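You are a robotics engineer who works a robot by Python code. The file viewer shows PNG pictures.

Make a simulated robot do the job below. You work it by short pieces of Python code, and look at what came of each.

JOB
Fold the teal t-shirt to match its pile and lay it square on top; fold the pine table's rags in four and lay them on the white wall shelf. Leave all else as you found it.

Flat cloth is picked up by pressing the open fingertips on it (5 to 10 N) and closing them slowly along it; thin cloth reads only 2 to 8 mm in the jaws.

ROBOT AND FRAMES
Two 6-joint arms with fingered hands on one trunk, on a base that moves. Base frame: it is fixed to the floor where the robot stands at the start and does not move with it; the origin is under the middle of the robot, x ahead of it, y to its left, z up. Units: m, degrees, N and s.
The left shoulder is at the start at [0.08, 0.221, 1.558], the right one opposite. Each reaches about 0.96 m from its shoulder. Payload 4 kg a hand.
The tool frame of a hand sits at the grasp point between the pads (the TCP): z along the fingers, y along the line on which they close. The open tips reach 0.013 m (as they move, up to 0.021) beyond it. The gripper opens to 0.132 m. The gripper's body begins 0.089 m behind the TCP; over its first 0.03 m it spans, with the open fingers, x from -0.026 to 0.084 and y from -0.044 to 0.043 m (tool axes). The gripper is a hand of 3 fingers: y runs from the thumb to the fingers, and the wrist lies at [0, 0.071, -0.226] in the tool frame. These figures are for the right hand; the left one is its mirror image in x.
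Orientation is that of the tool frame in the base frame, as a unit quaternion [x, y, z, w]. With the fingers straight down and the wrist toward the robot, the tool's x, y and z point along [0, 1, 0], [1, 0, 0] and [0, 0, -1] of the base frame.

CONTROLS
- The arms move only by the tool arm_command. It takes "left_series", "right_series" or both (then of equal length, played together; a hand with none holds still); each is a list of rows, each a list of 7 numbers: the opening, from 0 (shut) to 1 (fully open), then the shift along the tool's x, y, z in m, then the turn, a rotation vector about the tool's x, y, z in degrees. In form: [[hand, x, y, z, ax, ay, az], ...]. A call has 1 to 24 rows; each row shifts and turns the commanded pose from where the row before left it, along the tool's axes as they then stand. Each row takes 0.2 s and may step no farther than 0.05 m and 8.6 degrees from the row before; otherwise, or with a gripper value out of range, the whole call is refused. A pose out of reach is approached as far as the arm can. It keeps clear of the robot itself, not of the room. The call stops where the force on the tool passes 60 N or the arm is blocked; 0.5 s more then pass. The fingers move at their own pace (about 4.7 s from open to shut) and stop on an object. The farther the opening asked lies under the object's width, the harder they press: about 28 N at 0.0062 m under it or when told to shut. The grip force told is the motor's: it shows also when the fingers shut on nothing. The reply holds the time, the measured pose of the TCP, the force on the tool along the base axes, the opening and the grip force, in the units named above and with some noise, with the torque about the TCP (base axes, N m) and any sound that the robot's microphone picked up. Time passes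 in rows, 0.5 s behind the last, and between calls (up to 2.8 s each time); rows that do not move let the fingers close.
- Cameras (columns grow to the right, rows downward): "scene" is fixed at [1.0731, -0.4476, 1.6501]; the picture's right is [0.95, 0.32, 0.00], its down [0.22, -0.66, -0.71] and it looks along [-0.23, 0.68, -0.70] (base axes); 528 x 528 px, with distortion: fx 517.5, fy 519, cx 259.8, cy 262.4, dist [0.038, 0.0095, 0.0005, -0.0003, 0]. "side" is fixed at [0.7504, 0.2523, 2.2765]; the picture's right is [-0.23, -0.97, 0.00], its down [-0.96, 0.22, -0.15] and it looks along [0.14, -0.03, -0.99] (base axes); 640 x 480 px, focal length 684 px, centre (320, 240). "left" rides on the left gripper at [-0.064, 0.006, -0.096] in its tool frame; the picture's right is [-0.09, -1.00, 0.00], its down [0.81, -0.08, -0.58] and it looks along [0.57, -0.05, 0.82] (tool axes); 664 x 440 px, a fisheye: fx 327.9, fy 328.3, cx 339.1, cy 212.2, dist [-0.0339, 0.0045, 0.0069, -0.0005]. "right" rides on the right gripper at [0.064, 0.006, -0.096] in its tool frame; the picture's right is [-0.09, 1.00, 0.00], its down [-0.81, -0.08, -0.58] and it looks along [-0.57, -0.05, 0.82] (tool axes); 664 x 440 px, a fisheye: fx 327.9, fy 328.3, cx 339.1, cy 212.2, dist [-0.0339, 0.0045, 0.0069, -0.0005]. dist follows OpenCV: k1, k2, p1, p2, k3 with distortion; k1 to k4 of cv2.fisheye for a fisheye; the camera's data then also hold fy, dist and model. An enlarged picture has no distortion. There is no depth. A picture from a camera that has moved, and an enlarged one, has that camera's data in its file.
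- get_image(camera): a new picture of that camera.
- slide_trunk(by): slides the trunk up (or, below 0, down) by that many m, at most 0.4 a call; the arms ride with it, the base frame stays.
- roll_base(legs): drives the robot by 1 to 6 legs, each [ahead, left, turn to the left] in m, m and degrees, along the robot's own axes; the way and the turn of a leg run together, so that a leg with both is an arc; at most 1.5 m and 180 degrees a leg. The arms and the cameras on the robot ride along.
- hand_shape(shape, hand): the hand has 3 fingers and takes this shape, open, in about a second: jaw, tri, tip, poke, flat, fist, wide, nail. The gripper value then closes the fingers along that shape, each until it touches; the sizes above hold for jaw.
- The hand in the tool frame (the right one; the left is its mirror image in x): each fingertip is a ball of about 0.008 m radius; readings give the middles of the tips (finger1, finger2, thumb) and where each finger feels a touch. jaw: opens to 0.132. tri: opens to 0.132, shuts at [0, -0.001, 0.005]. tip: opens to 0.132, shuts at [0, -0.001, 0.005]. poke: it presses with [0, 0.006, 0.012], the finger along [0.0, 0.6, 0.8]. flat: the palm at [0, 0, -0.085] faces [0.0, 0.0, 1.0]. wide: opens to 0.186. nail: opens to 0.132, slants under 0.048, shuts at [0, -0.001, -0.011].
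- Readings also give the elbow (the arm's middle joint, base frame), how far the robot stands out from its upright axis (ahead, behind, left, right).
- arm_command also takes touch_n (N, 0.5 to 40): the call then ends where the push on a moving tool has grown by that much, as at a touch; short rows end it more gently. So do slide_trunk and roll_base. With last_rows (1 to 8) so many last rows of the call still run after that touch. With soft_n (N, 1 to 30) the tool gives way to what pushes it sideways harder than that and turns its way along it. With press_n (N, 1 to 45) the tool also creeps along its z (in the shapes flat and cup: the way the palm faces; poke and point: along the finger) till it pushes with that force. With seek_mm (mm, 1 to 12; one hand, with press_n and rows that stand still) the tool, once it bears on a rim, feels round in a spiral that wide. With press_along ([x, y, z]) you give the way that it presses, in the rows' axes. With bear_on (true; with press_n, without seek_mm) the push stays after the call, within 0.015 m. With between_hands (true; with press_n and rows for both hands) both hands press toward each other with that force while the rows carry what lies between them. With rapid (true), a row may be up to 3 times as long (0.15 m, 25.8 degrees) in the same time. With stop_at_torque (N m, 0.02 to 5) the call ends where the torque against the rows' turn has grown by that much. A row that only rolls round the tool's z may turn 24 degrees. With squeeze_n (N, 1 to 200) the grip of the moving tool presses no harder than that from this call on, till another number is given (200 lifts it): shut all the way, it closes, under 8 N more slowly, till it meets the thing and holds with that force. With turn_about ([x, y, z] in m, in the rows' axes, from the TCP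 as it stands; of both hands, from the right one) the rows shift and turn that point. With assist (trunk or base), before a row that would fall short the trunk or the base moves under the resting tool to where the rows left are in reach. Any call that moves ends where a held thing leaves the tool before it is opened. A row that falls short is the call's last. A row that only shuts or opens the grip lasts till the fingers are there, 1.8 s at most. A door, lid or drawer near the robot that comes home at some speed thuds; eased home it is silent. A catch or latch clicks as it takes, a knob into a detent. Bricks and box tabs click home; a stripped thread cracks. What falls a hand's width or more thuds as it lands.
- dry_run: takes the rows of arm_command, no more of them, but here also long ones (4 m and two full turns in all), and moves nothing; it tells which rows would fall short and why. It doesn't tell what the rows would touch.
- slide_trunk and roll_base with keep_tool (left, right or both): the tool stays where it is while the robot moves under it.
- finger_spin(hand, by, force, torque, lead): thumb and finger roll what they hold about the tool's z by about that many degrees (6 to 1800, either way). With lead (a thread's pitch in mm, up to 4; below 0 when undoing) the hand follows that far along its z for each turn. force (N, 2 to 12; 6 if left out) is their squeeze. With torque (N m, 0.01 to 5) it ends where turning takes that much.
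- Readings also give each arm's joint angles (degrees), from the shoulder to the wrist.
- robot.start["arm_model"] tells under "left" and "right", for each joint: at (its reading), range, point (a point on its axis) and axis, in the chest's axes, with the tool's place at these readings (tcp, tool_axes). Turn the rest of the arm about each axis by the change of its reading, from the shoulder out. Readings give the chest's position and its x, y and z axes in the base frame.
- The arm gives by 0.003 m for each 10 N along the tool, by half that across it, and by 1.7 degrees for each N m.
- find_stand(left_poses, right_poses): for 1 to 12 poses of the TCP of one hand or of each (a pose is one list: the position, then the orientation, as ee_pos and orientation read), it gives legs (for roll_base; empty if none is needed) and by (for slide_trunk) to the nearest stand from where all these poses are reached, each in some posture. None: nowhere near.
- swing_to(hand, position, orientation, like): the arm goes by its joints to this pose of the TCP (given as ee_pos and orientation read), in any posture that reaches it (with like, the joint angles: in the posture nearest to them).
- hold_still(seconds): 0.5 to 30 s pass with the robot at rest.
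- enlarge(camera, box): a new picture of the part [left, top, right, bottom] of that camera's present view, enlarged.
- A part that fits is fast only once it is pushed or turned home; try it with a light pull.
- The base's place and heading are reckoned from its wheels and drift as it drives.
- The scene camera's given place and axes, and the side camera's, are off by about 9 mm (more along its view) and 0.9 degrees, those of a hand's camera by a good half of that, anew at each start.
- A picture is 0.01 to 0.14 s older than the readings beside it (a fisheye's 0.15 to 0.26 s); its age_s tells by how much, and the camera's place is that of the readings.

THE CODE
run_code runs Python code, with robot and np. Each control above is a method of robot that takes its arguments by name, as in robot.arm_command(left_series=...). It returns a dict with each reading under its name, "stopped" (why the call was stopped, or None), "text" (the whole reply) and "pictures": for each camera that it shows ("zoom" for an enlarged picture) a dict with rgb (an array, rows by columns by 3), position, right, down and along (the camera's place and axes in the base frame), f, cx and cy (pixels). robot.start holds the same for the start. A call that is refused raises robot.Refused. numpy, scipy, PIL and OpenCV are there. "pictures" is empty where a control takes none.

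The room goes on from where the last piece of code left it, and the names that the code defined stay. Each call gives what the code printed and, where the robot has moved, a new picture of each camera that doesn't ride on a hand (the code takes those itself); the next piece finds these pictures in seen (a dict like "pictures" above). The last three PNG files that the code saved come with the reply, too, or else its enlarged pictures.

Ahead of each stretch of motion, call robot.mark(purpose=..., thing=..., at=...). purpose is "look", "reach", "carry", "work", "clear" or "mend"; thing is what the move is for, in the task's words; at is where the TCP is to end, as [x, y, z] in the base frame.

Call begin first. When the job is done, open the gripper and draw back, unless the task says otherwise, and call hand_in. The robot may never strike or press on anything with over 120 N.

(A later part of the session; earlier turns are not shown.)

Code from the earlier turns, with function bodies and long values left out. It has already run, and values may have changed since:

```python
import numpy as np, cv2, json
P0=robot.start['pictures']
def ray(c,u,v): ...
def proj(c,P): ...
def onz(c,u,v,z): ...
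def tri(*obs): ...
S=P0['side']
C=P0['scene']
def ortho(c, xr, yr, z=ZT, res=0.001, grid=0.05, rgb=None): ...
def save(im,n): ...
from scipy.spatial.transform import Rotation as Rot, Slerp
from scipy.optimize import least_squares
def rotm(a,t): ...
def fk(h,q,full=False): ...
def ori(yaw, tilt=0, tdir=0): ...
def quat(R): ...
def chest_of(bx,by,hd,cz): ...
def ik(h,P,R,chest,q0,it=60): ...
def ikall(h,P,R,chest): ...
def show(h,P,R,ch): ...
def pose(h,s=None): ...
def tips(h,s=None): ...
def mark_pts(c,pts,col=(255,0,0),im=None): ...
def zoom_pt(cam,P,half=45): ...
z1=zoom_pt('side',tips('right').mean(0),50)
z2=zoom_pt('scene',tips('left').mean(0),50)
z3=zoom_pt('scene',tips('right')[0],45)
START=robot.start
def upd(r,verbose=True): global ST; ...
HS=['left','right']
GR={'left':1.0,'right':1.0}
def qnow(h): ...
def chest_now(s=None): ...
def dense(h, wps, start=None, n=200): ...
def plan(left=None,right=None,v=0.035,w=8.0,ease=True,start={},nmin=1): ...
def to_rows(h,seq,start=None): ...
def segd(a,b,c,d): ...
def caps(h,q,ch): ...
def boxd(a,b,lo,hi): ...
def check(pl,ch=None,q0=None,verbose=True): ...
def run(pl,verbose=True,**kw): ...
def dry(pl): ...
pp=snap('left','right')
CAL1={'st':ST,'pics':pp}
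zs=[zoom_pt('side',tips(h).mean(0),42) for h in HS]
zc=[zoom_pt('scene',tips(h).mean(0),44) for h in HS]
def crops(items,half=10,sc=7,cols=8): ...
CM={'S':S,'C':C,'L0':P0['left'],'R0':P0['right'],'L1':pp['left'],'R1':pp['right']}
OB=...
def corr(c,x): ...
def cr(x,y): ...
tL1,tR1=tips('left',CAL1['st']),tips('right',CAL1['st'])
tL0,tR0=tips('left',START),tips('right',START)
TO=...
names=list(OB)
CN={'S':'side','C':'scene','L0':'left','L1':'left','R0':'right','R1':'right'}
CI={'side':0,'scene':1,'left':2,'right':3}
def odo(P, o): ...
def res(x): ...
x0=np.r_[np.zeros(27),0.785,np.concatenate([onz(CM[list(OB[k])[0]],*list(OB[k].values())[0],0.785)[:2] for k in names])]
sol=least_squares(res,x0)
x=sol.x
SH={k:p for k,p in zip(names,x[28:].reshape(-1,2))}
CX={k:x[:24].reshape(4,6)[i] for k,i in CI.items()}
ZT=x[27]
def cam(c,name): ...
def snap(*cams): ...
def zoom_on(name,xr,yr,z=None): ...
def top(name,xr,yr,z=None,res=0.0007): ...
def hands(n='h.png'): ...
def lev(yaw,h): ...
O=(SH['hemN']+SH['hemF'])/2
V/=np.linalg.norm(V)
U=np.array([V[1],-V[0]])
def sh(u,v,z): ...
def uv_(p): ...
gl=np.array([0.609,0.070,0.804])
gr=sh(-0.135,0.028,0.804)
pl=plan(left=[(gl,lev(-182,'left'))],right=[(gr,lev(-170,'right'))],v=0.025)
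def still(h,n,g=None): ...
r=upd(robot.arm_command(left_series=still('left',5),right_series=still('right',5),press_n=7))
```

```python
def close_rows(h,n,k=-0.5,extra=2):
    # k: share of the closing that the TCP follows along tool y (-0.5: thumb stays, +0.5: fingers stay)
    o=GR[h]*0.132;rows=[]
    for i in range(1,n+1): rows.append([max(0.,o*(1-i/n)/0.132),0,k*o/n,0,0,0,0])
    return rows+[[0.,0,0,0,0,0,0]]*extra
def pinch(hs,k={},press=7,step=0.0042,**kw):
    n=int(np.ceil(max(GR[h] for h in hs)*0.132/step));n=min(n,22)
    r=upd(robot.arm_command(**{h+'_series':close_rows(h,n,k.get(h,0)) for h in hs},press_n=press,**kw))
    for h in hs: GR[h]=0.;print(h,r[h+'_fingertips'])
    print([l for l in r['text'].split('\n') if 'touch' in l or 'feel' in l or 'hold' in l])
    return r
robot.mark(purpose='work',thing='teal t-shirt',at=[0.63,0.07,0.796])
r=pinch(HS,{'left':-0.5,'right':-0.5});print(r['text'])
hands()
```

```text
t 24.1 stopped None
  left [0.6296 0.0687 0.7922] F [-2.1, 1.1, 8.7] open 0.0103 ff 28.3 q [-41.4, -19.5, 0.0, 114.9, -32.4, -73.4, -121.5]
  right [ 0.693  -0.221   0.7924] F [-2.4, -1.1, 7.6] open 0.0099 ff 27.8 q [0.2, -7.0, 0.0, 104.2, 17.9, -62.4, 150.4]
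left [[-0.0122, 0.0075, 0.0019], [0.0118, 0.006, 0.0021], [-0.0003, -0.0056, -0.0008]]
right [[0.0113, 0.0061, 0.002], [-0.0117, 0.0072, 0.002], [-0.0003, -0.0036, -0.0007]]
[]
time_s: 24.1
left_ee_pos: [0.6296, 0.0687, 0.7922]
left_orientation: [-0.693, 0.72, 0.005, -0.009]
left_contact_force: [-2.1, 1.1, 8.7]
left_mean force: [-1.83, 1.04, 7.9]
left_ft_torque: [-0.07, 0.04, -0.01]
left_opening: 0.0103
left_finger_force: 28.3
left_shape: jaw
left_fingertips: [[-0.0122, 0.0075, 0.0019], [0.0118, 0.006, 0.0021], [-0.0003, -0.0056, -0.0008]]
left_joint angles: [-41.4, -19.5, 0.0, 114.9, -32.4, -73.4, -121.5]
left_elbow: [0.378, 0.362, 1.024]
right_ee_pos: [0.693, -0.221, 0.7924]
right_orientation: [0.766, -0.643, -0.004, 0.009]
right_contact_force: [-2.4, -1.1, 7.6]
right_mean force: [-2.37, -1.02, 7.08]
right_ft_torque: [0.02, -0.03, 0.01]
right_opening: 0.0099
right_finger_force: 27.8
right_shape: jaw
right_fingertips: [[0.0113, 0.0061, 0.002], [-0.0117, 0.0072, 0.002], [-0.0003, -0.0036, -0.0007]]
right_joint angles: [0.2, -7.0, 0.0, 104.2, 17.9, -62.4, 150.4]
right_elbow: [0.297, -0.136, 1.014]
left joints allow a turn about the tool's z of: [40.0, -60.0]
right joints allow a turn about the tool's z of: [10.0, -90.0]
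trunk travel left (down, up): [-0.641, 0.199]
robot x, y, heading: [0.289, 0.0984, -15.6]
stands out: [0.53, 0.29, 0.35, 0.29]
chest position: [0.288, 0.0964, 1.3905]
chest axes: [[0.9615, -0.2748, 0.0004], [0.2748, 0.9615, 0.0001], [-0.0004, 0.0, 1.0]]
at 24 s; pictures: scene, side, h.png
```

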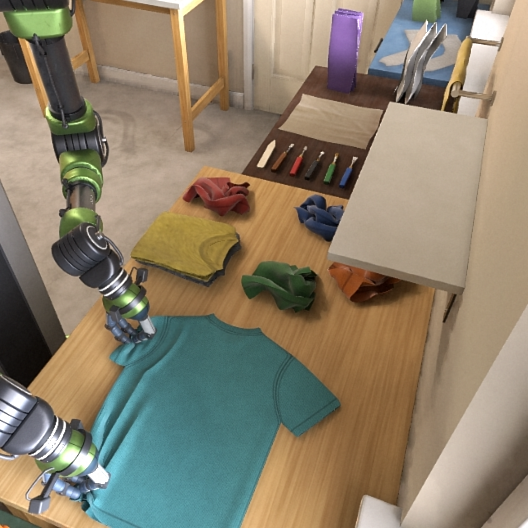

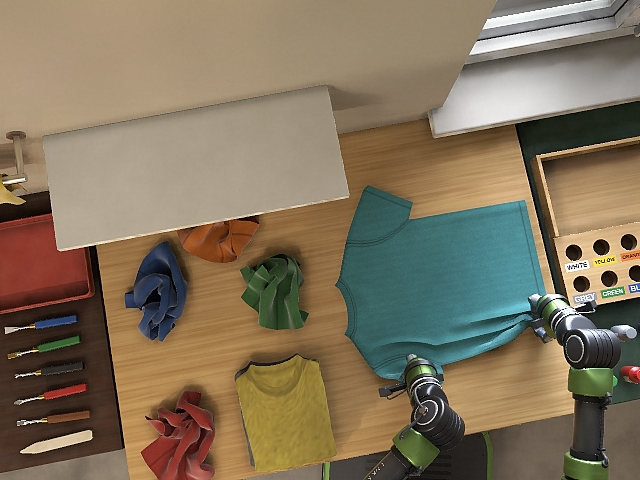

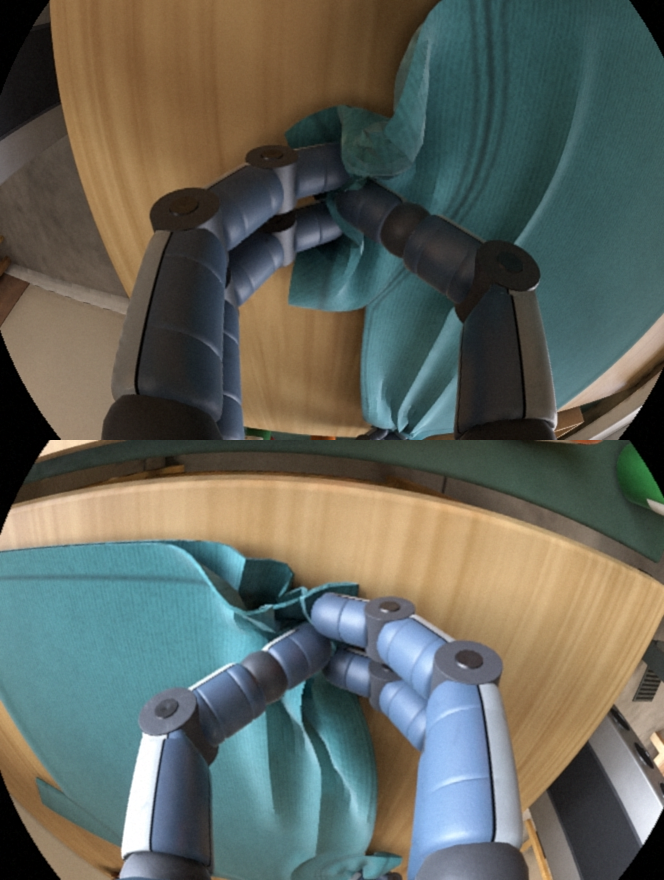

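```python
save(top('side',(0.53,1.12),(-0.32,0.25)),'a.png')
z=zoom_pt('scene',pose('left')[0],45);z2=zoom_pt('scene',pose('right')[0],45)
save(np.hstack([z['rgb'],z2['rgb']]),'b.png')
save(top('scene',(0.53,1.12),(-0.32,0.25)),'c.png')
```

```text
at 24 s; pictures: a.png, b.png, c.png
```

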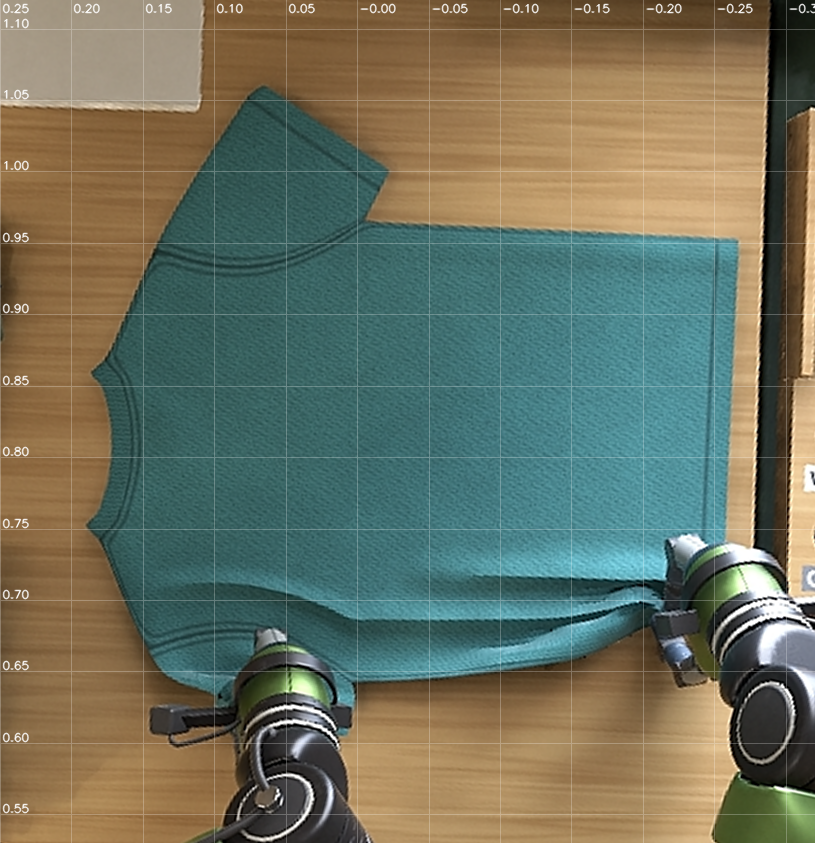

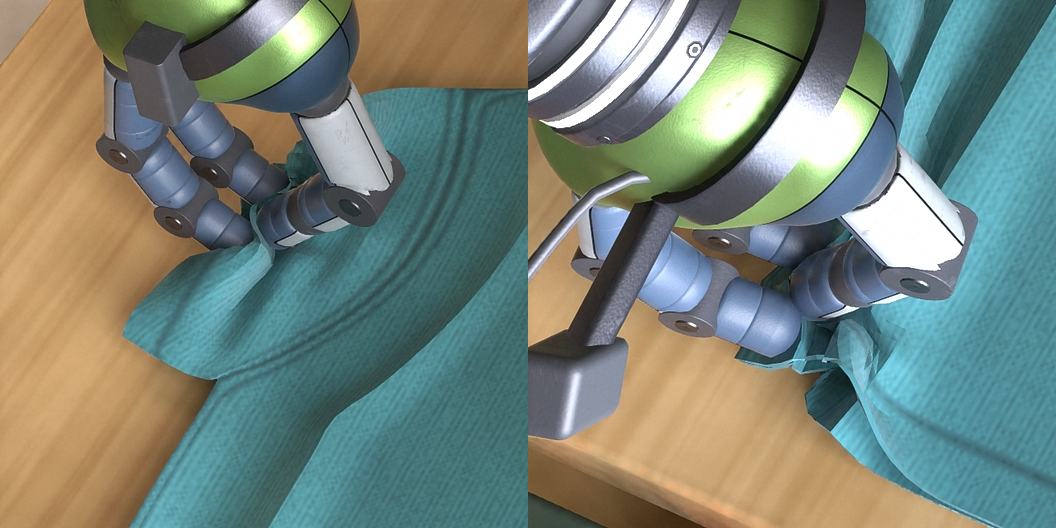

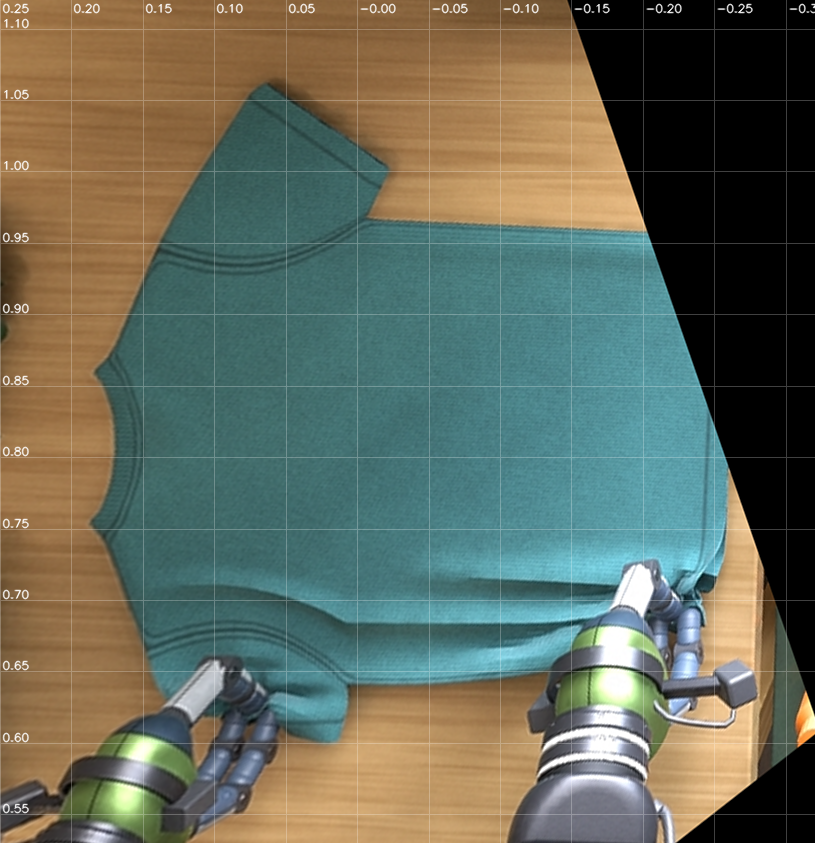

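```python
p=snap('left')['left'];P,R=pose('left')
def tool_pt(c,u,v,xt,h):
    P,R=pose(h);o,d=ray(c,u,v);o=R.T@(o-P);d=R.T@d;return o+d*(xt-o[0])/d[0]
print(tool_pt(p,505,262,-0.012,'left'),tool_pt(p,272,156,-0.023,'left'),tool_pt(p,182,207,-0.023,'left'))
O=np.array([0.787,-0.260]);V=np.array([0.8055,0.1875])-O;V/=np.linalg.norm(V);U=np.array([V[1],-V[0]])
ul,vl=uv_(pose('left')[0]);ur,vr=uv_(pose('right')[0]);print(ul,vl,ur,vr)
pl=plan(left=[(sh(-0.145,vl,0.845),ori(-182,3,178)),(sh(-0.085,vl,0.875),ori(-180,12,178))],right=[(sh(-0.085,vr,0.818),ori(-170,3,178)),(sh(-0.066,vr,0.835),ori(-170,12,178))],v=0.018);check(pl)
robot.mark(purpose='work',thing='teal t-shirt',at=sh(-0.085,vl,0.875).tolist())
r=run(pl);hands()
save(zoom_on('scene',(0.6,0.9),(-0.28,0.2))['rgb'],'a.png')
```

```text
[-0.012  -0.0393 -0.0447] [-0.023   0.0232 -0.0192] [-0.023   0.0388 -0.046 ]
-0.17084278709748635 0.32191798970663776 -0.0955306914977774 0.0350839989447682
rows 9 bad [] 0 margin {'left': (25, 4, 7), 'right': (15, 5, 7)} dq {'left': 4, 'right': 3} arms (np.float64(0.162), 'wrist', 'fore', 0) env (np.float64(0.089), 'R', 'palm', 'table', 0) qend {'left': [-24, -3, 115, -18, -90, -144], 'right': [-2, 5, 99, 13, -79, 157]}
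t 26.4 stopped None
  left [0.7163 0.0652 0.8724] F [-0.2, -0.2, -1.3] open 0.008 ff 27.4 q [-24.3, -3.2, 0.0, 115.5, -18.5, -90.5, -143.4]
  right [ 0.7234 -0.222   0.8312] F [-0.9, 0.1, 0.3] open 0.0087 ff 28.3 q [-2.0, 4.7, 0.0, 99.6, 13.4, -79.5, 157.5]
  >> ["left joints allow a turn about the tool's z of: [20.0, -40.0]", "right joints allow a turn about the tool's z of: [10.0, -70.0]"]
at 27 s; pictures: scene, side, h.png, a.png
```

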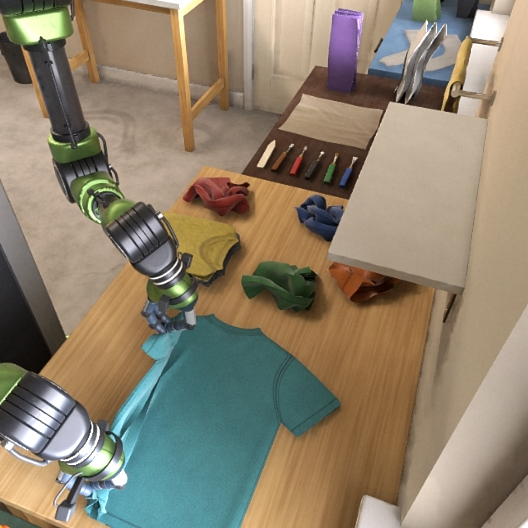

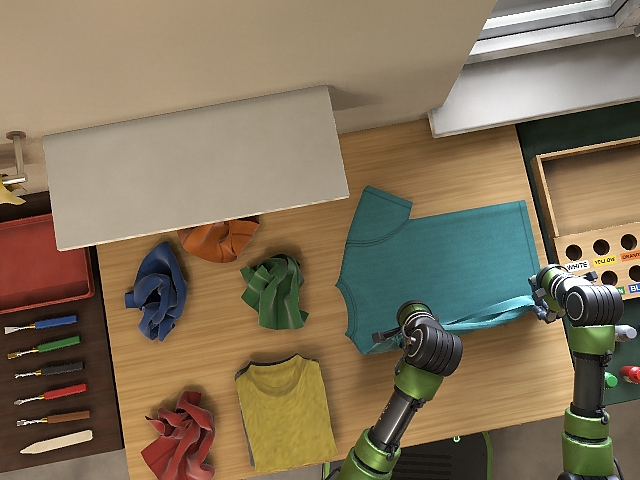

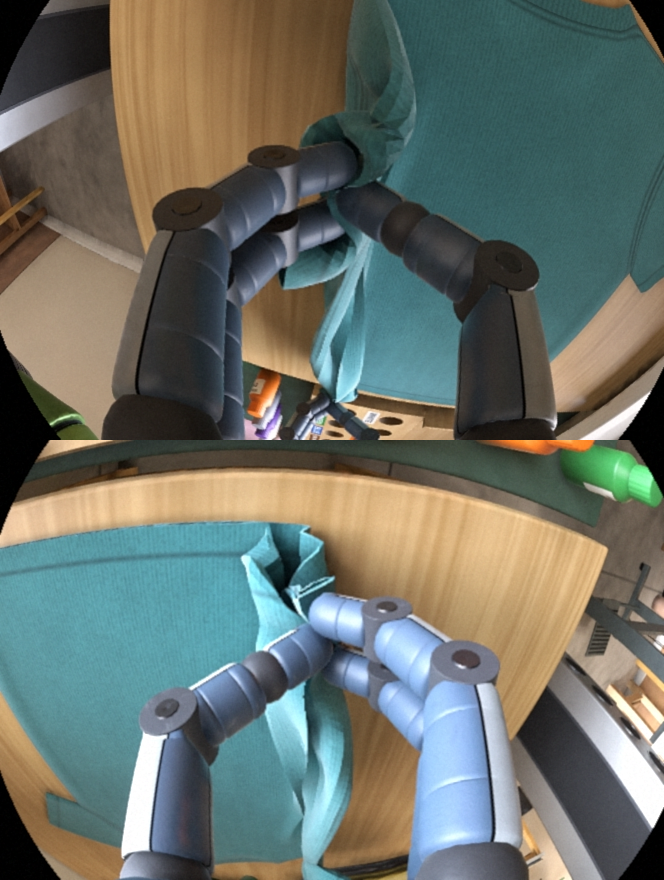

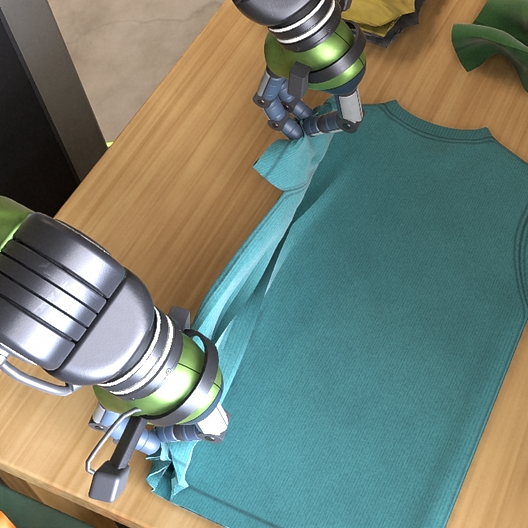

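```python
pl=plan(left=[(sh(-0.03,vl,0.858),ori(-178,30,178)),(sh(0.008,vl,0.818),ori(-176,45,178))],right=[(sh(-0.05,vr,0.832),ori(-170,32,178)),(sh(-0.036,vr,0.816),ori(-170,48,178))],v=0.018,w=6);ok,q=check(pl)
if ok:
    robot.mark(purpose='work',thing='teal t-shirt',at=sh(0.008,vl,0.818).tolist())
    r=run(pl);hands()
    save(top('scene',(0.6,1.0),(-0.3,0.22),res=0.0006),'a.png');save(top('side',(0.6,1.0),(-0.3,0.22),res=0.0006),'b.png')
```

```text
rows 9 bad [] 0 margin {'left': (17, 4, 4), 'right': (9, 5, 8)} dq {'left': 9, 'right': 9} arms (np.float64(0.153), 'wrist', 'wrist', 8) env (np.float64(0.047), 'L', 'wrist', 'shelf', 8) qend {'left': [-10, 27, 61, -1, -95, -152], 'right': [-6, 35, 46, 6, -91, 163]}
t 29.2 stopped None
  left [0.8076 0.0616 0.8171] F [0.4, -0.3, -1.1] open 0.008 ff 28.1 q [-9.8, 26.4, 0.0, 62.8, -1.3, -95.2, -152.2]
  right [ 0.7532 -0.2233  0.8172] F [-1.5, 0.6, -0.7] open 0.0087 ff 28.4 q [-5.5, 33.5, 0.0, 50.0, 6.5, -92.6, 162.7]
  >> ["left joints allow a turn about the tool's z of: [20.0, -60.0]", "right joints allow a turn about the tool's z of: [10.0, -40.0]"]
at 29 s; pictures: scene, side, h.png, a.png, b.png
```

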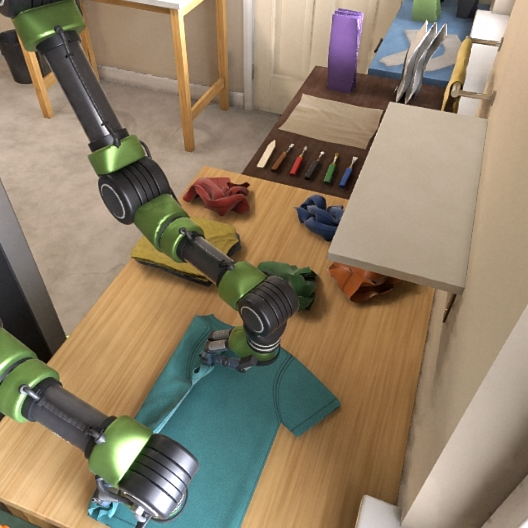

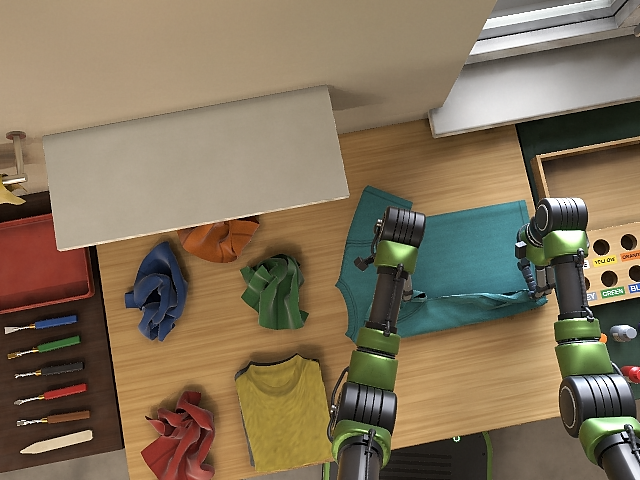

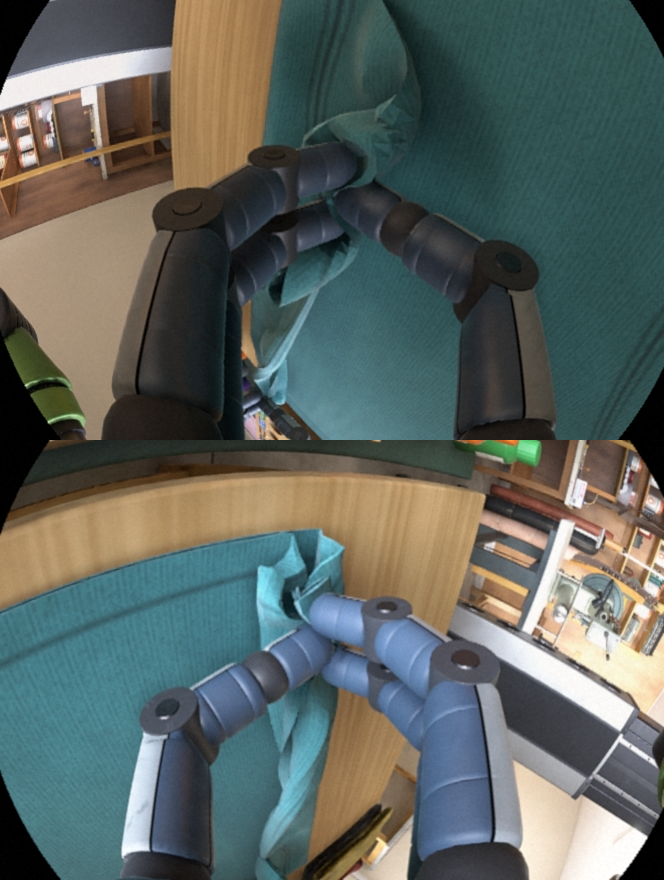

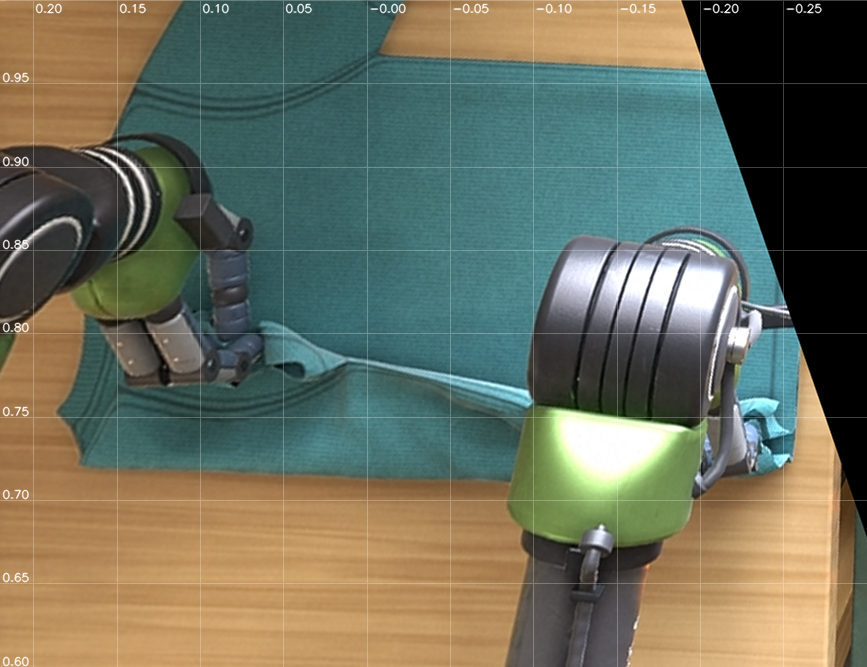

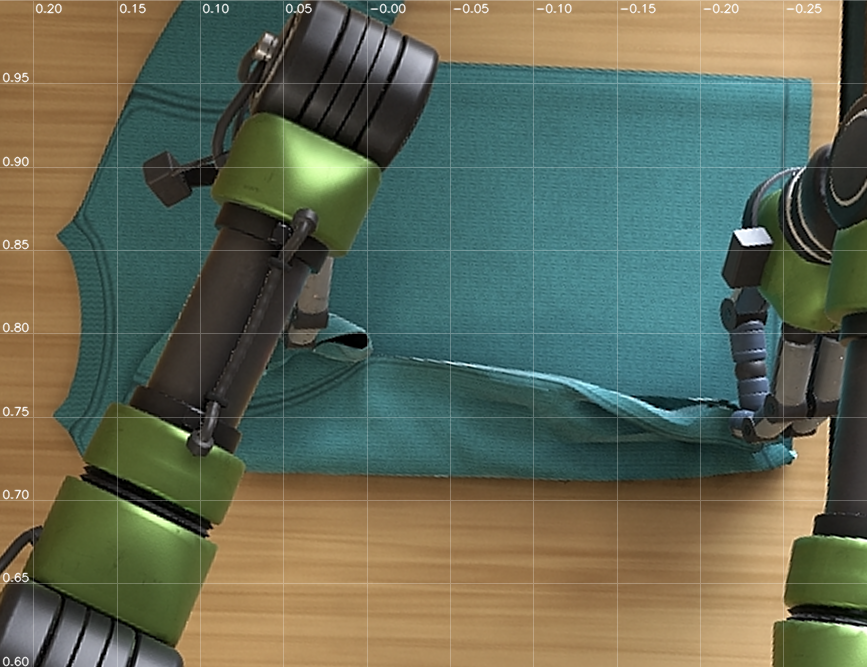

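```python
pl=plan(left=[(sh(0.016,vl,0.822),ori(-176,44,178),0.035),(sh(0.06,vl,0.826),ori(-175,28,178),0.035)],right=[(sh(-0.028,vr,0.820),ori(-170,47,178),0.035),(sh(0.02,vr,0.824),ori(-170,30,178),0.035)],v=0.009,w=4,ease=False)
st={h:pl[h][-1][:2] for h in pl}
p2=plan(left=[(sh(0.14,0.31,0.85),ori(-172,8,178),0.028)],right=[(sh(0.10,0.03,0.85),ori(-172,10,178),0.028)],v=0.025,w=7,start=st)
pl={h:pl[h][:1]+pl[h]+p2[h] for h in pl}
ok,q=check(pl)
if ok:
    robot.mark(purpose='clear',thing='teal t-shirt',at=sh(0.14,0.31,0.85).tolist())
    r=run(pl);hands()
    save(top('scene',(0.62,1.1),(-0.3,0.22),res=0.0006),'a.png');save(top('side',(0.62,1.1),(-0.3,0.22),res=0.0006),'b.png')
```

```text
rows 13 bad [] 0 margin {'left': (20, 5, 0), 'right': (9, 5, 0)} dq {'left': 3, 'right': 5} arms (np.float64(0.141), 'wrist', 'wrist', 12) env (np.float64(0.043), 'L', 'wrist', 'shelf', 0) qend {'left': [-12, 26, 73, -20, -73, -143], 'right': [-5, 30, 66, 12, -68, 160]}
t 32.6 stopped None
  left [0.941  0.0434 0.8501] F [0.0, -0.3, -0.4] open 0.0289 ff 0.1 q [-12.2, 25.2, 0.0, 74.2, -20.2, -74.0, -143.0]
  right [ 0.8882 -0.2347  0.8495] F [-0.9, 0.0, -0.4] open 0.0277 ff 0.1 q [-5.0, 29.5, 0.0, 67.5, 11.4, -69.0, 160.1]
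  >> ["left joints allow a turn about the tool's z of: [20.0, -100.0]", "right joints allow a turn about the tool's z of: [10.0, -80.0]"]
at 33 s; pictures: scene, side, h.png, a.png, b.png
```

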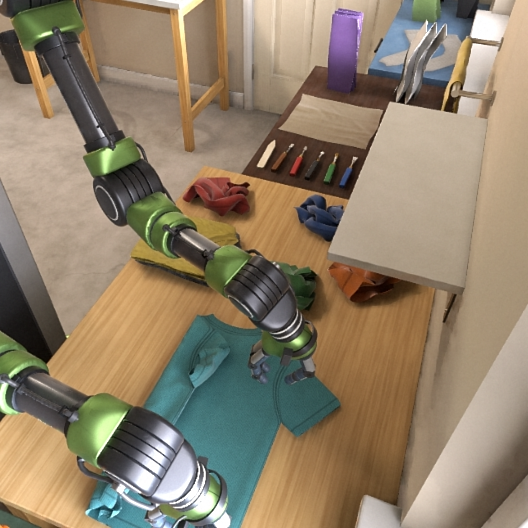

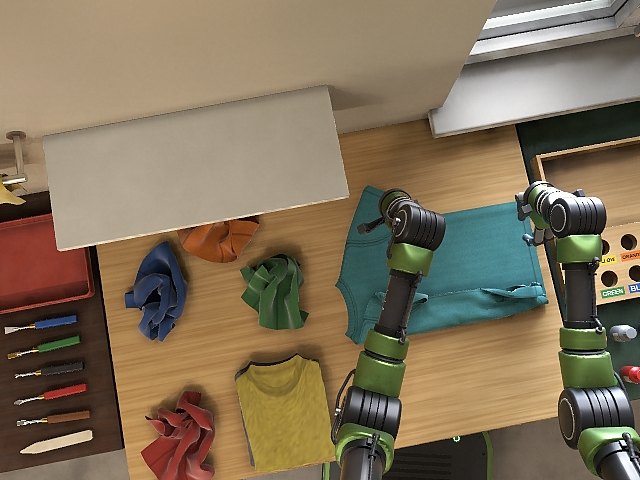

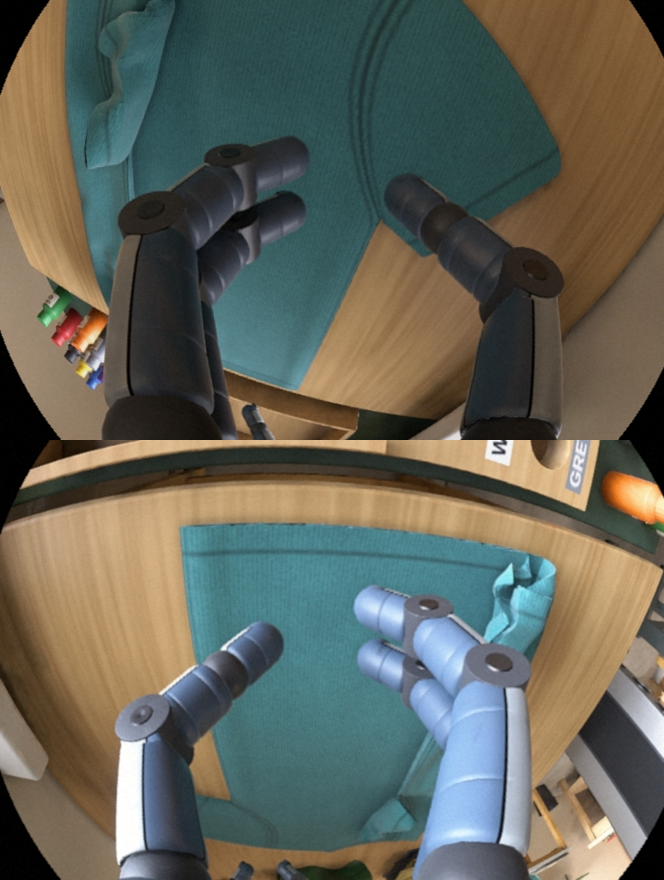

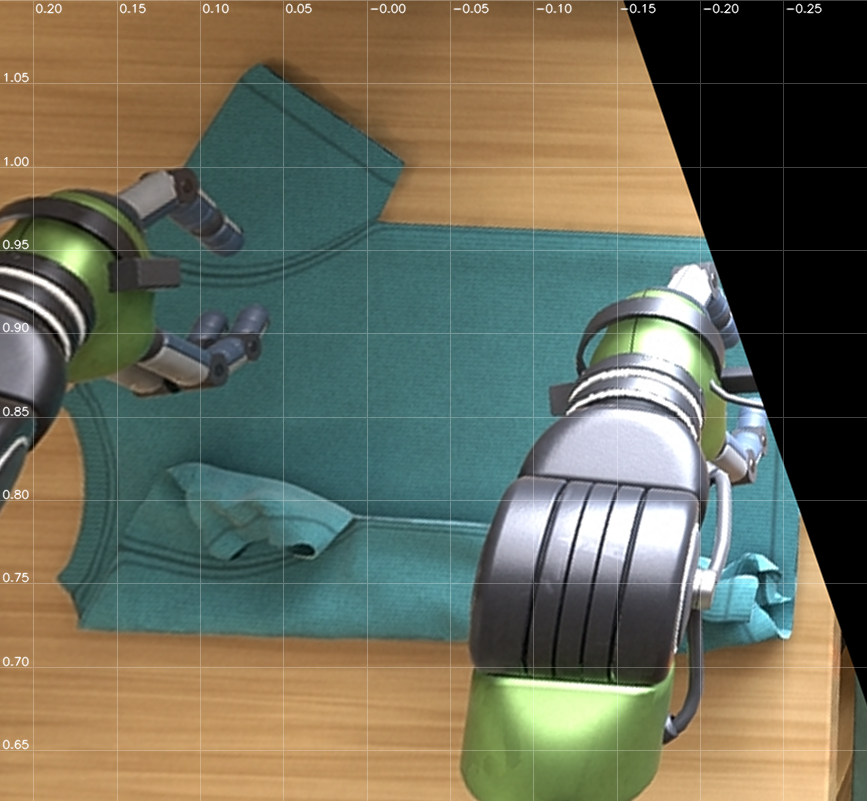

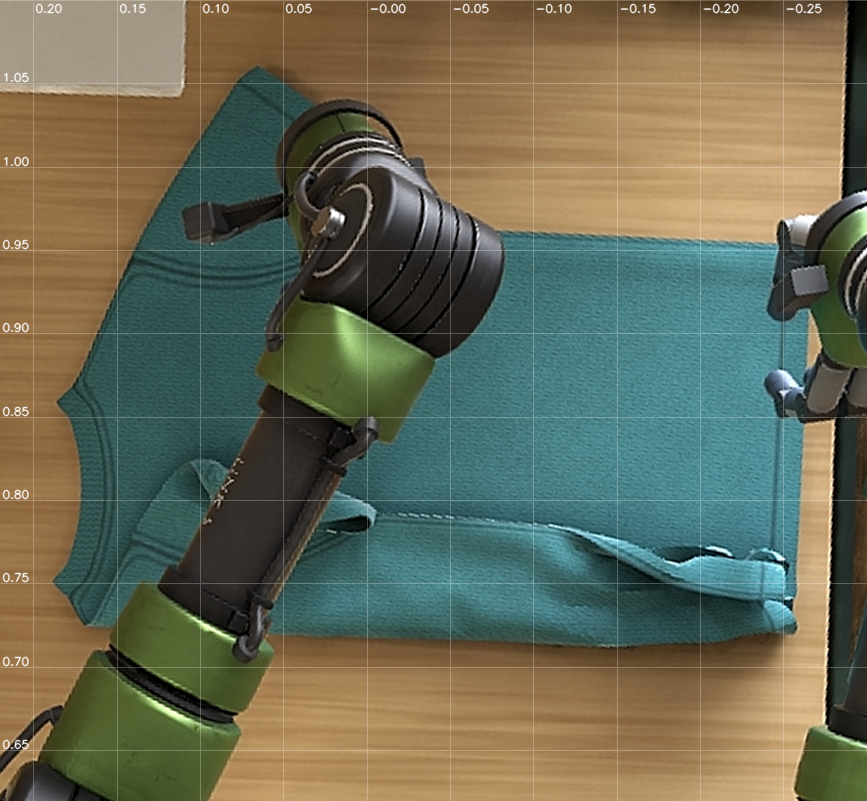

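```python
zA=cam(zoom_pt('scene',[0.75,-0.21,0.79],40),'scene');zB=cam(zoom_pt('side',[0.75,-0.2,0.79],40),'side')
save(np.hstack([zA['rgb'][:480],zB['rgb']]),'a.png')
zC=cam(robot.enlarge(camera='right',box=[450,80,600,230])['pictures']['zoom'],'right');save(zC['rgb'],'b.png')
zD=cam(zoom_pt('scene',[0.78,0.07,0.79],45),'scene');zE=cam(robot.enlarge(camera='left',box=[40,0,240,200])['pictures']['zoom'],'left')
save(np.hstack([zD['rgb'],cv2.resize(zE['rgb'],(528,528))]),'c.png')
```

```text
at 33 s; pictures: a.png, b.png, c.png
```

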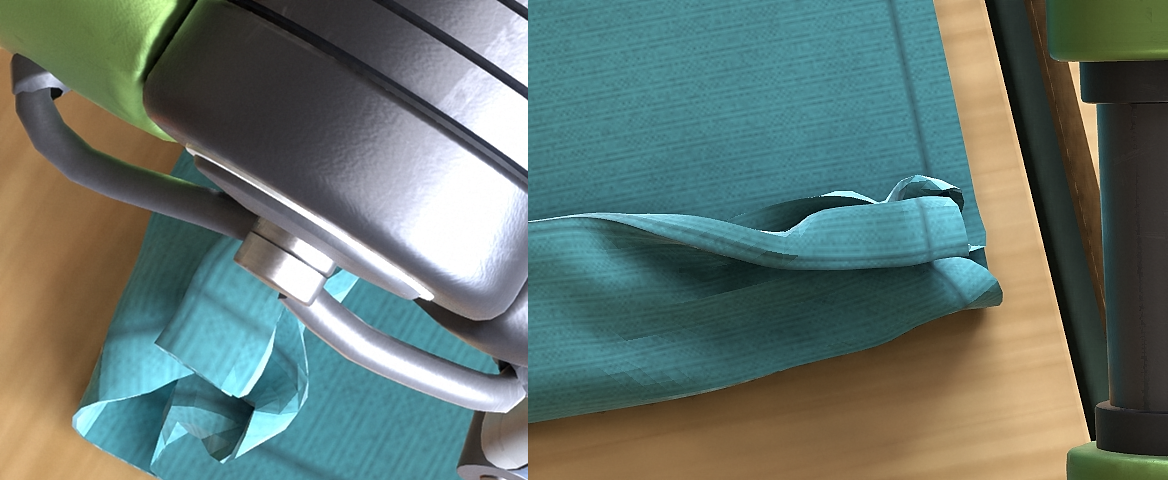

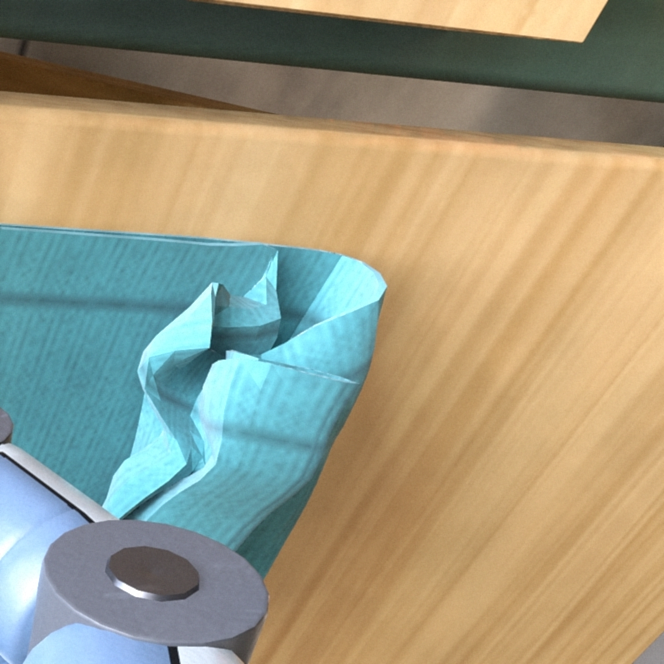

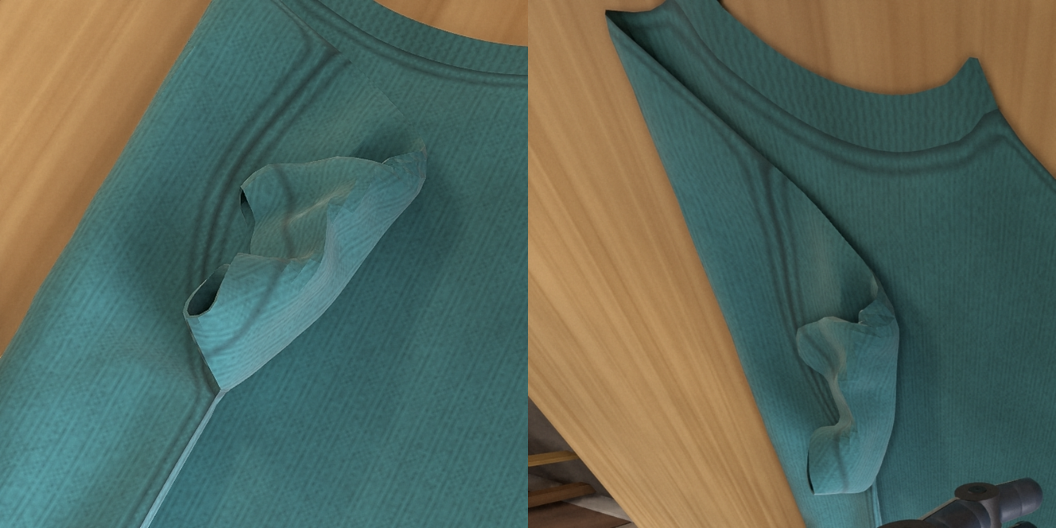

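```python
print('hem tail corner',tri((zB,443,253),(zA,156,344),(zC,360,382)))
print('hem tail bend',tri((zB,427,197),(zA,238,398),(zC,228,352)))
print('outer fold',tri((zB,473,300),(zA,74,425),(zC,385,290)))
print('inner',tri((zB,434,190),(zA,225,462),(zC,217,286)))
print('cuff low',tri((zD,186,316),(zE,(812-528)*664/528,494*664/528)))
print('cuff top',tri((zD,242,184),(zE,(799-528)*664/528,325*664/528)))
print('sleeve apex',tri((zD,426,146),(zE,(876-528)*664/528,280*664/528)))
print('pit',tri((zD,222,392),(zE,(872-528)*664/528,492*664/528)))
print('cuff mid',tri((zD,237,255),(zE,(809-528)*664/528,430*664/528)))
for p in [(250,268),(340,266),(260,232),(300,210)]: print(onz(zB,*p,0.815))
```

```text
hem tail corner (array([ 0.74  , -0.2395,  0.8189]), [0.0007, 0.0012, 0.0006])
hem tail bend (array([ 0.7609, -0.2417,  0.8074]), [0.002, 0.0016, 0.0013])
outer fold (array([ 0.7217, -0.2536,  0.7972]), [0.0011, 0.0027, 0.0021])
inner (array([ 0.7614, -0.2512,  0.7955]), [0.0007, 0.0002, 0.0007])
cuff low (array([0.7843, 0.0043, 0.8313]), [0.0006, 0.0006])
cuff top (array([0.7639, 0.0847, 0.788 ]), [0.0018, 0.0018])
sleeve apex (array([0.8211, 0.1133, 0.7978]), [0.0012, 0.0012])
pit (array([ 0.7975, -0.0023,  0.8033]), [0.0009, 0.0009])
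cuff mid (array([0.7848, 0.0388, 0.8194]), [0.0013, 0.0013])
[ 0.7493 -0.1731  0.815 ]
[ 0.743  -0.2044  0.815 ]
[ 0.7608 -0.1798  0.815 ]
[ 0.7652 -0.1957  0.815 ]
at 33 s; pictures: none, as the robot has not moved
```

```python
pl=plan(left=[([0.80,0.045,0.856],ori(-178,12,0),0.032),([0.783,0.045,0.824],ori(-178,20,0),0.032)],right=[([0.765,-0.222,0.856],ori(-174,12,0),0.032),([0.746,-0.222,0.823],ori(-174,20,0),0.032)],v=0.025,w=6)
ok,q=check(pl)
if ok:
    robot.mark(purpose='mend',thing='teal t-shirt',at=[0.783,0.045,0.824])
    r=run(pl)
    def handzoom(n='h.png',hs=HS,box=[190,60,490,300]):
        z={h:cam(robot.enlarge(camera=h,box=box)['pictures']['zoom'],h) for h in hs}
        save(np.hstack([z[h]['rgb'] for h in hs]),n);return z
    hz=handzoom()
    save(np.hstack([zoom_pt('scene',pose(h)[0],40)['rgb'] for h in HS]),'a.png')
```

```text
rows 10 bad [] 0 margin {'left': (29, 5, 0), 'right': (12, 5, 0)} dq {'left': 7, 'right': 7} arms (np.float64(0.136), 'wrist', 'wrist', 4) env (np.float64(0.078), 'L', 'wrist', 'shelf', 0) qend {'left': [-33, -9, 105, -50, -60, -117], 'right': [1, -11, 106, 29, -41, 144]}
t 35.1 stopped None
  left [0.7823 0.0454 0.8241] F [1.1, 0.4, -0.4] open 0.0323 ff 0.1 q [-33.2, -9.0, 0.0, 105.0, -50.5, -60.5, -117.0]
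  right [ 0.7453 -0.2214  0.8223] F [0.6, -0.3, -0.2] open 0.0315 ff 0.1 q [0.8, -11.2, 0.0, 106.7, 28.1, -40.6, 144.8]
  >> ["left joints allow a turn about the tool's z of: [30.0, -90.0]", "right joints allow a turn about the tool's z of: [10.0, -120.0]"]
at 36 s; pictures: scene, side, h.png, a.png
```

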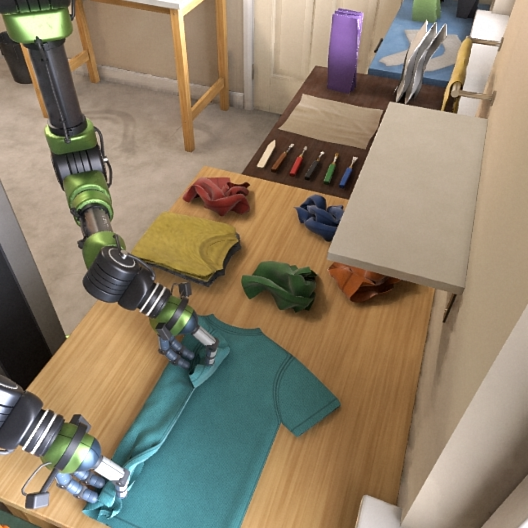

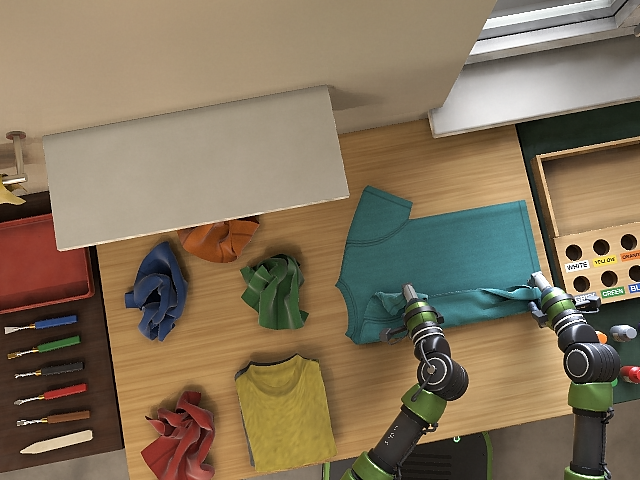

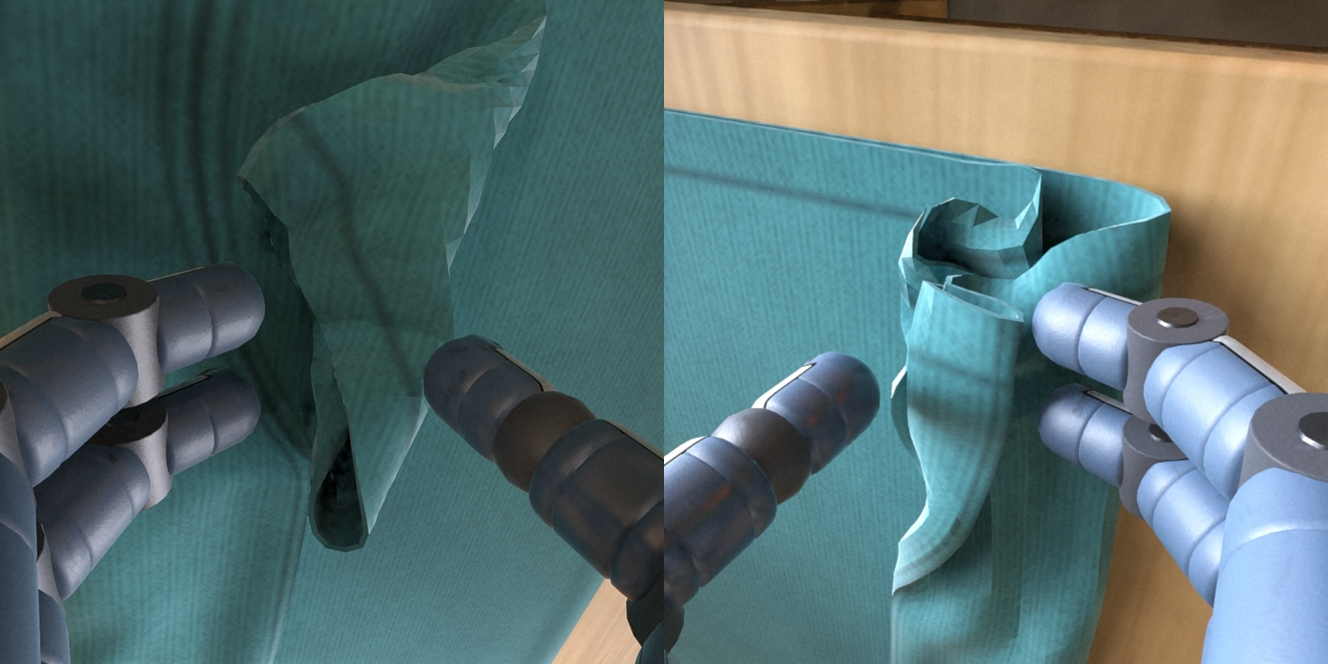

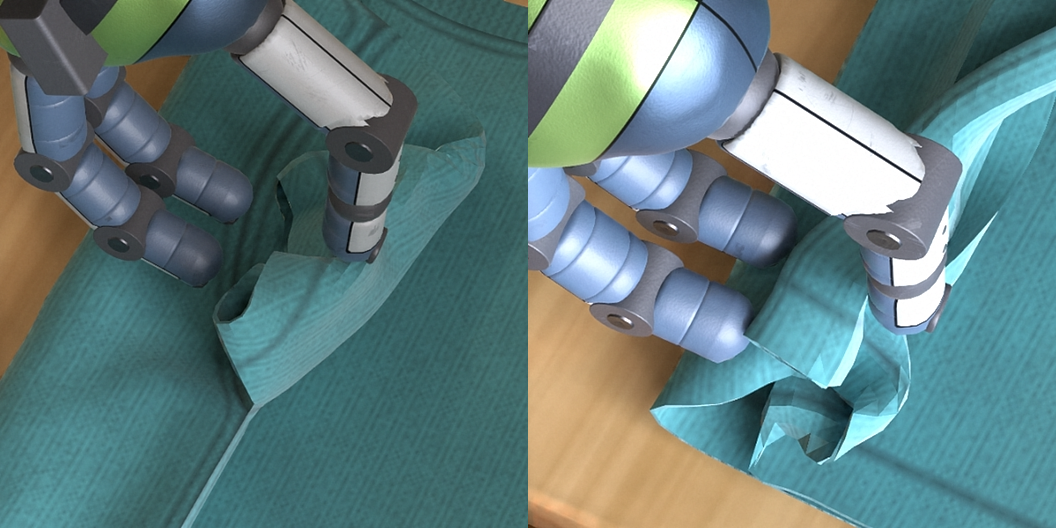

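```python
def shut(hs,shift={},n=7,extra=2,**kw):
    rows={}
    for h in hs:
        d=pose(h)[1].T@np.array(shift.get(h,[0,0,0]))/n;g=GR[h]
        rows[h+'_series']=[[g*(1-i/n)]+d.tolist()+[0,0,0] for i in range(1,n+1)]+[[0.,0,0,0,0,0,0]]*extra
    r=upd(robot.arm_command(**rows,**kw))
    for h in hs: GR[h]=0.;print(h,r[h+'_fingertips'])
    return r
r=shut(HS,{'left':[0.007,0,-0.007],'right':[0.005,0,-0.004]})
hz=handzoom()
save(np.hstack([zoom_pt('scene',pose(h)[0],40)['rgb'] for h in HS]),'a.png')
```

```text
t 37.9 stopped None
  left [0.7891 0.0456 0.8172] F [0.2, 0.2, -0.4] open 0.0 ff 26.9 q [-32.2, -8.3, 0.0, 103.3, -50.6, -59.1, -116.8]
  right [ 0.7509 -0.2211  0.8185] F [0.4, -0.2, 0.1] open 0.0053 ff 28.0 q [0.5, -10.3, 0.0, 105.4, 28.0, -40.0, 144.9]
left [[-0.0112, 0.0042, 0.006], [0.0117, 0.0031, 0.0071], [-0.0001, -0.0032, 0.0053]]
right [[0.0112, 0.006, 0.003], [-0.0128, 0.0044, 0.0026], [-0.0002, -0.0042, 0.0008]]
at 40 s; pictures: scene, side, h.png, a.png
```

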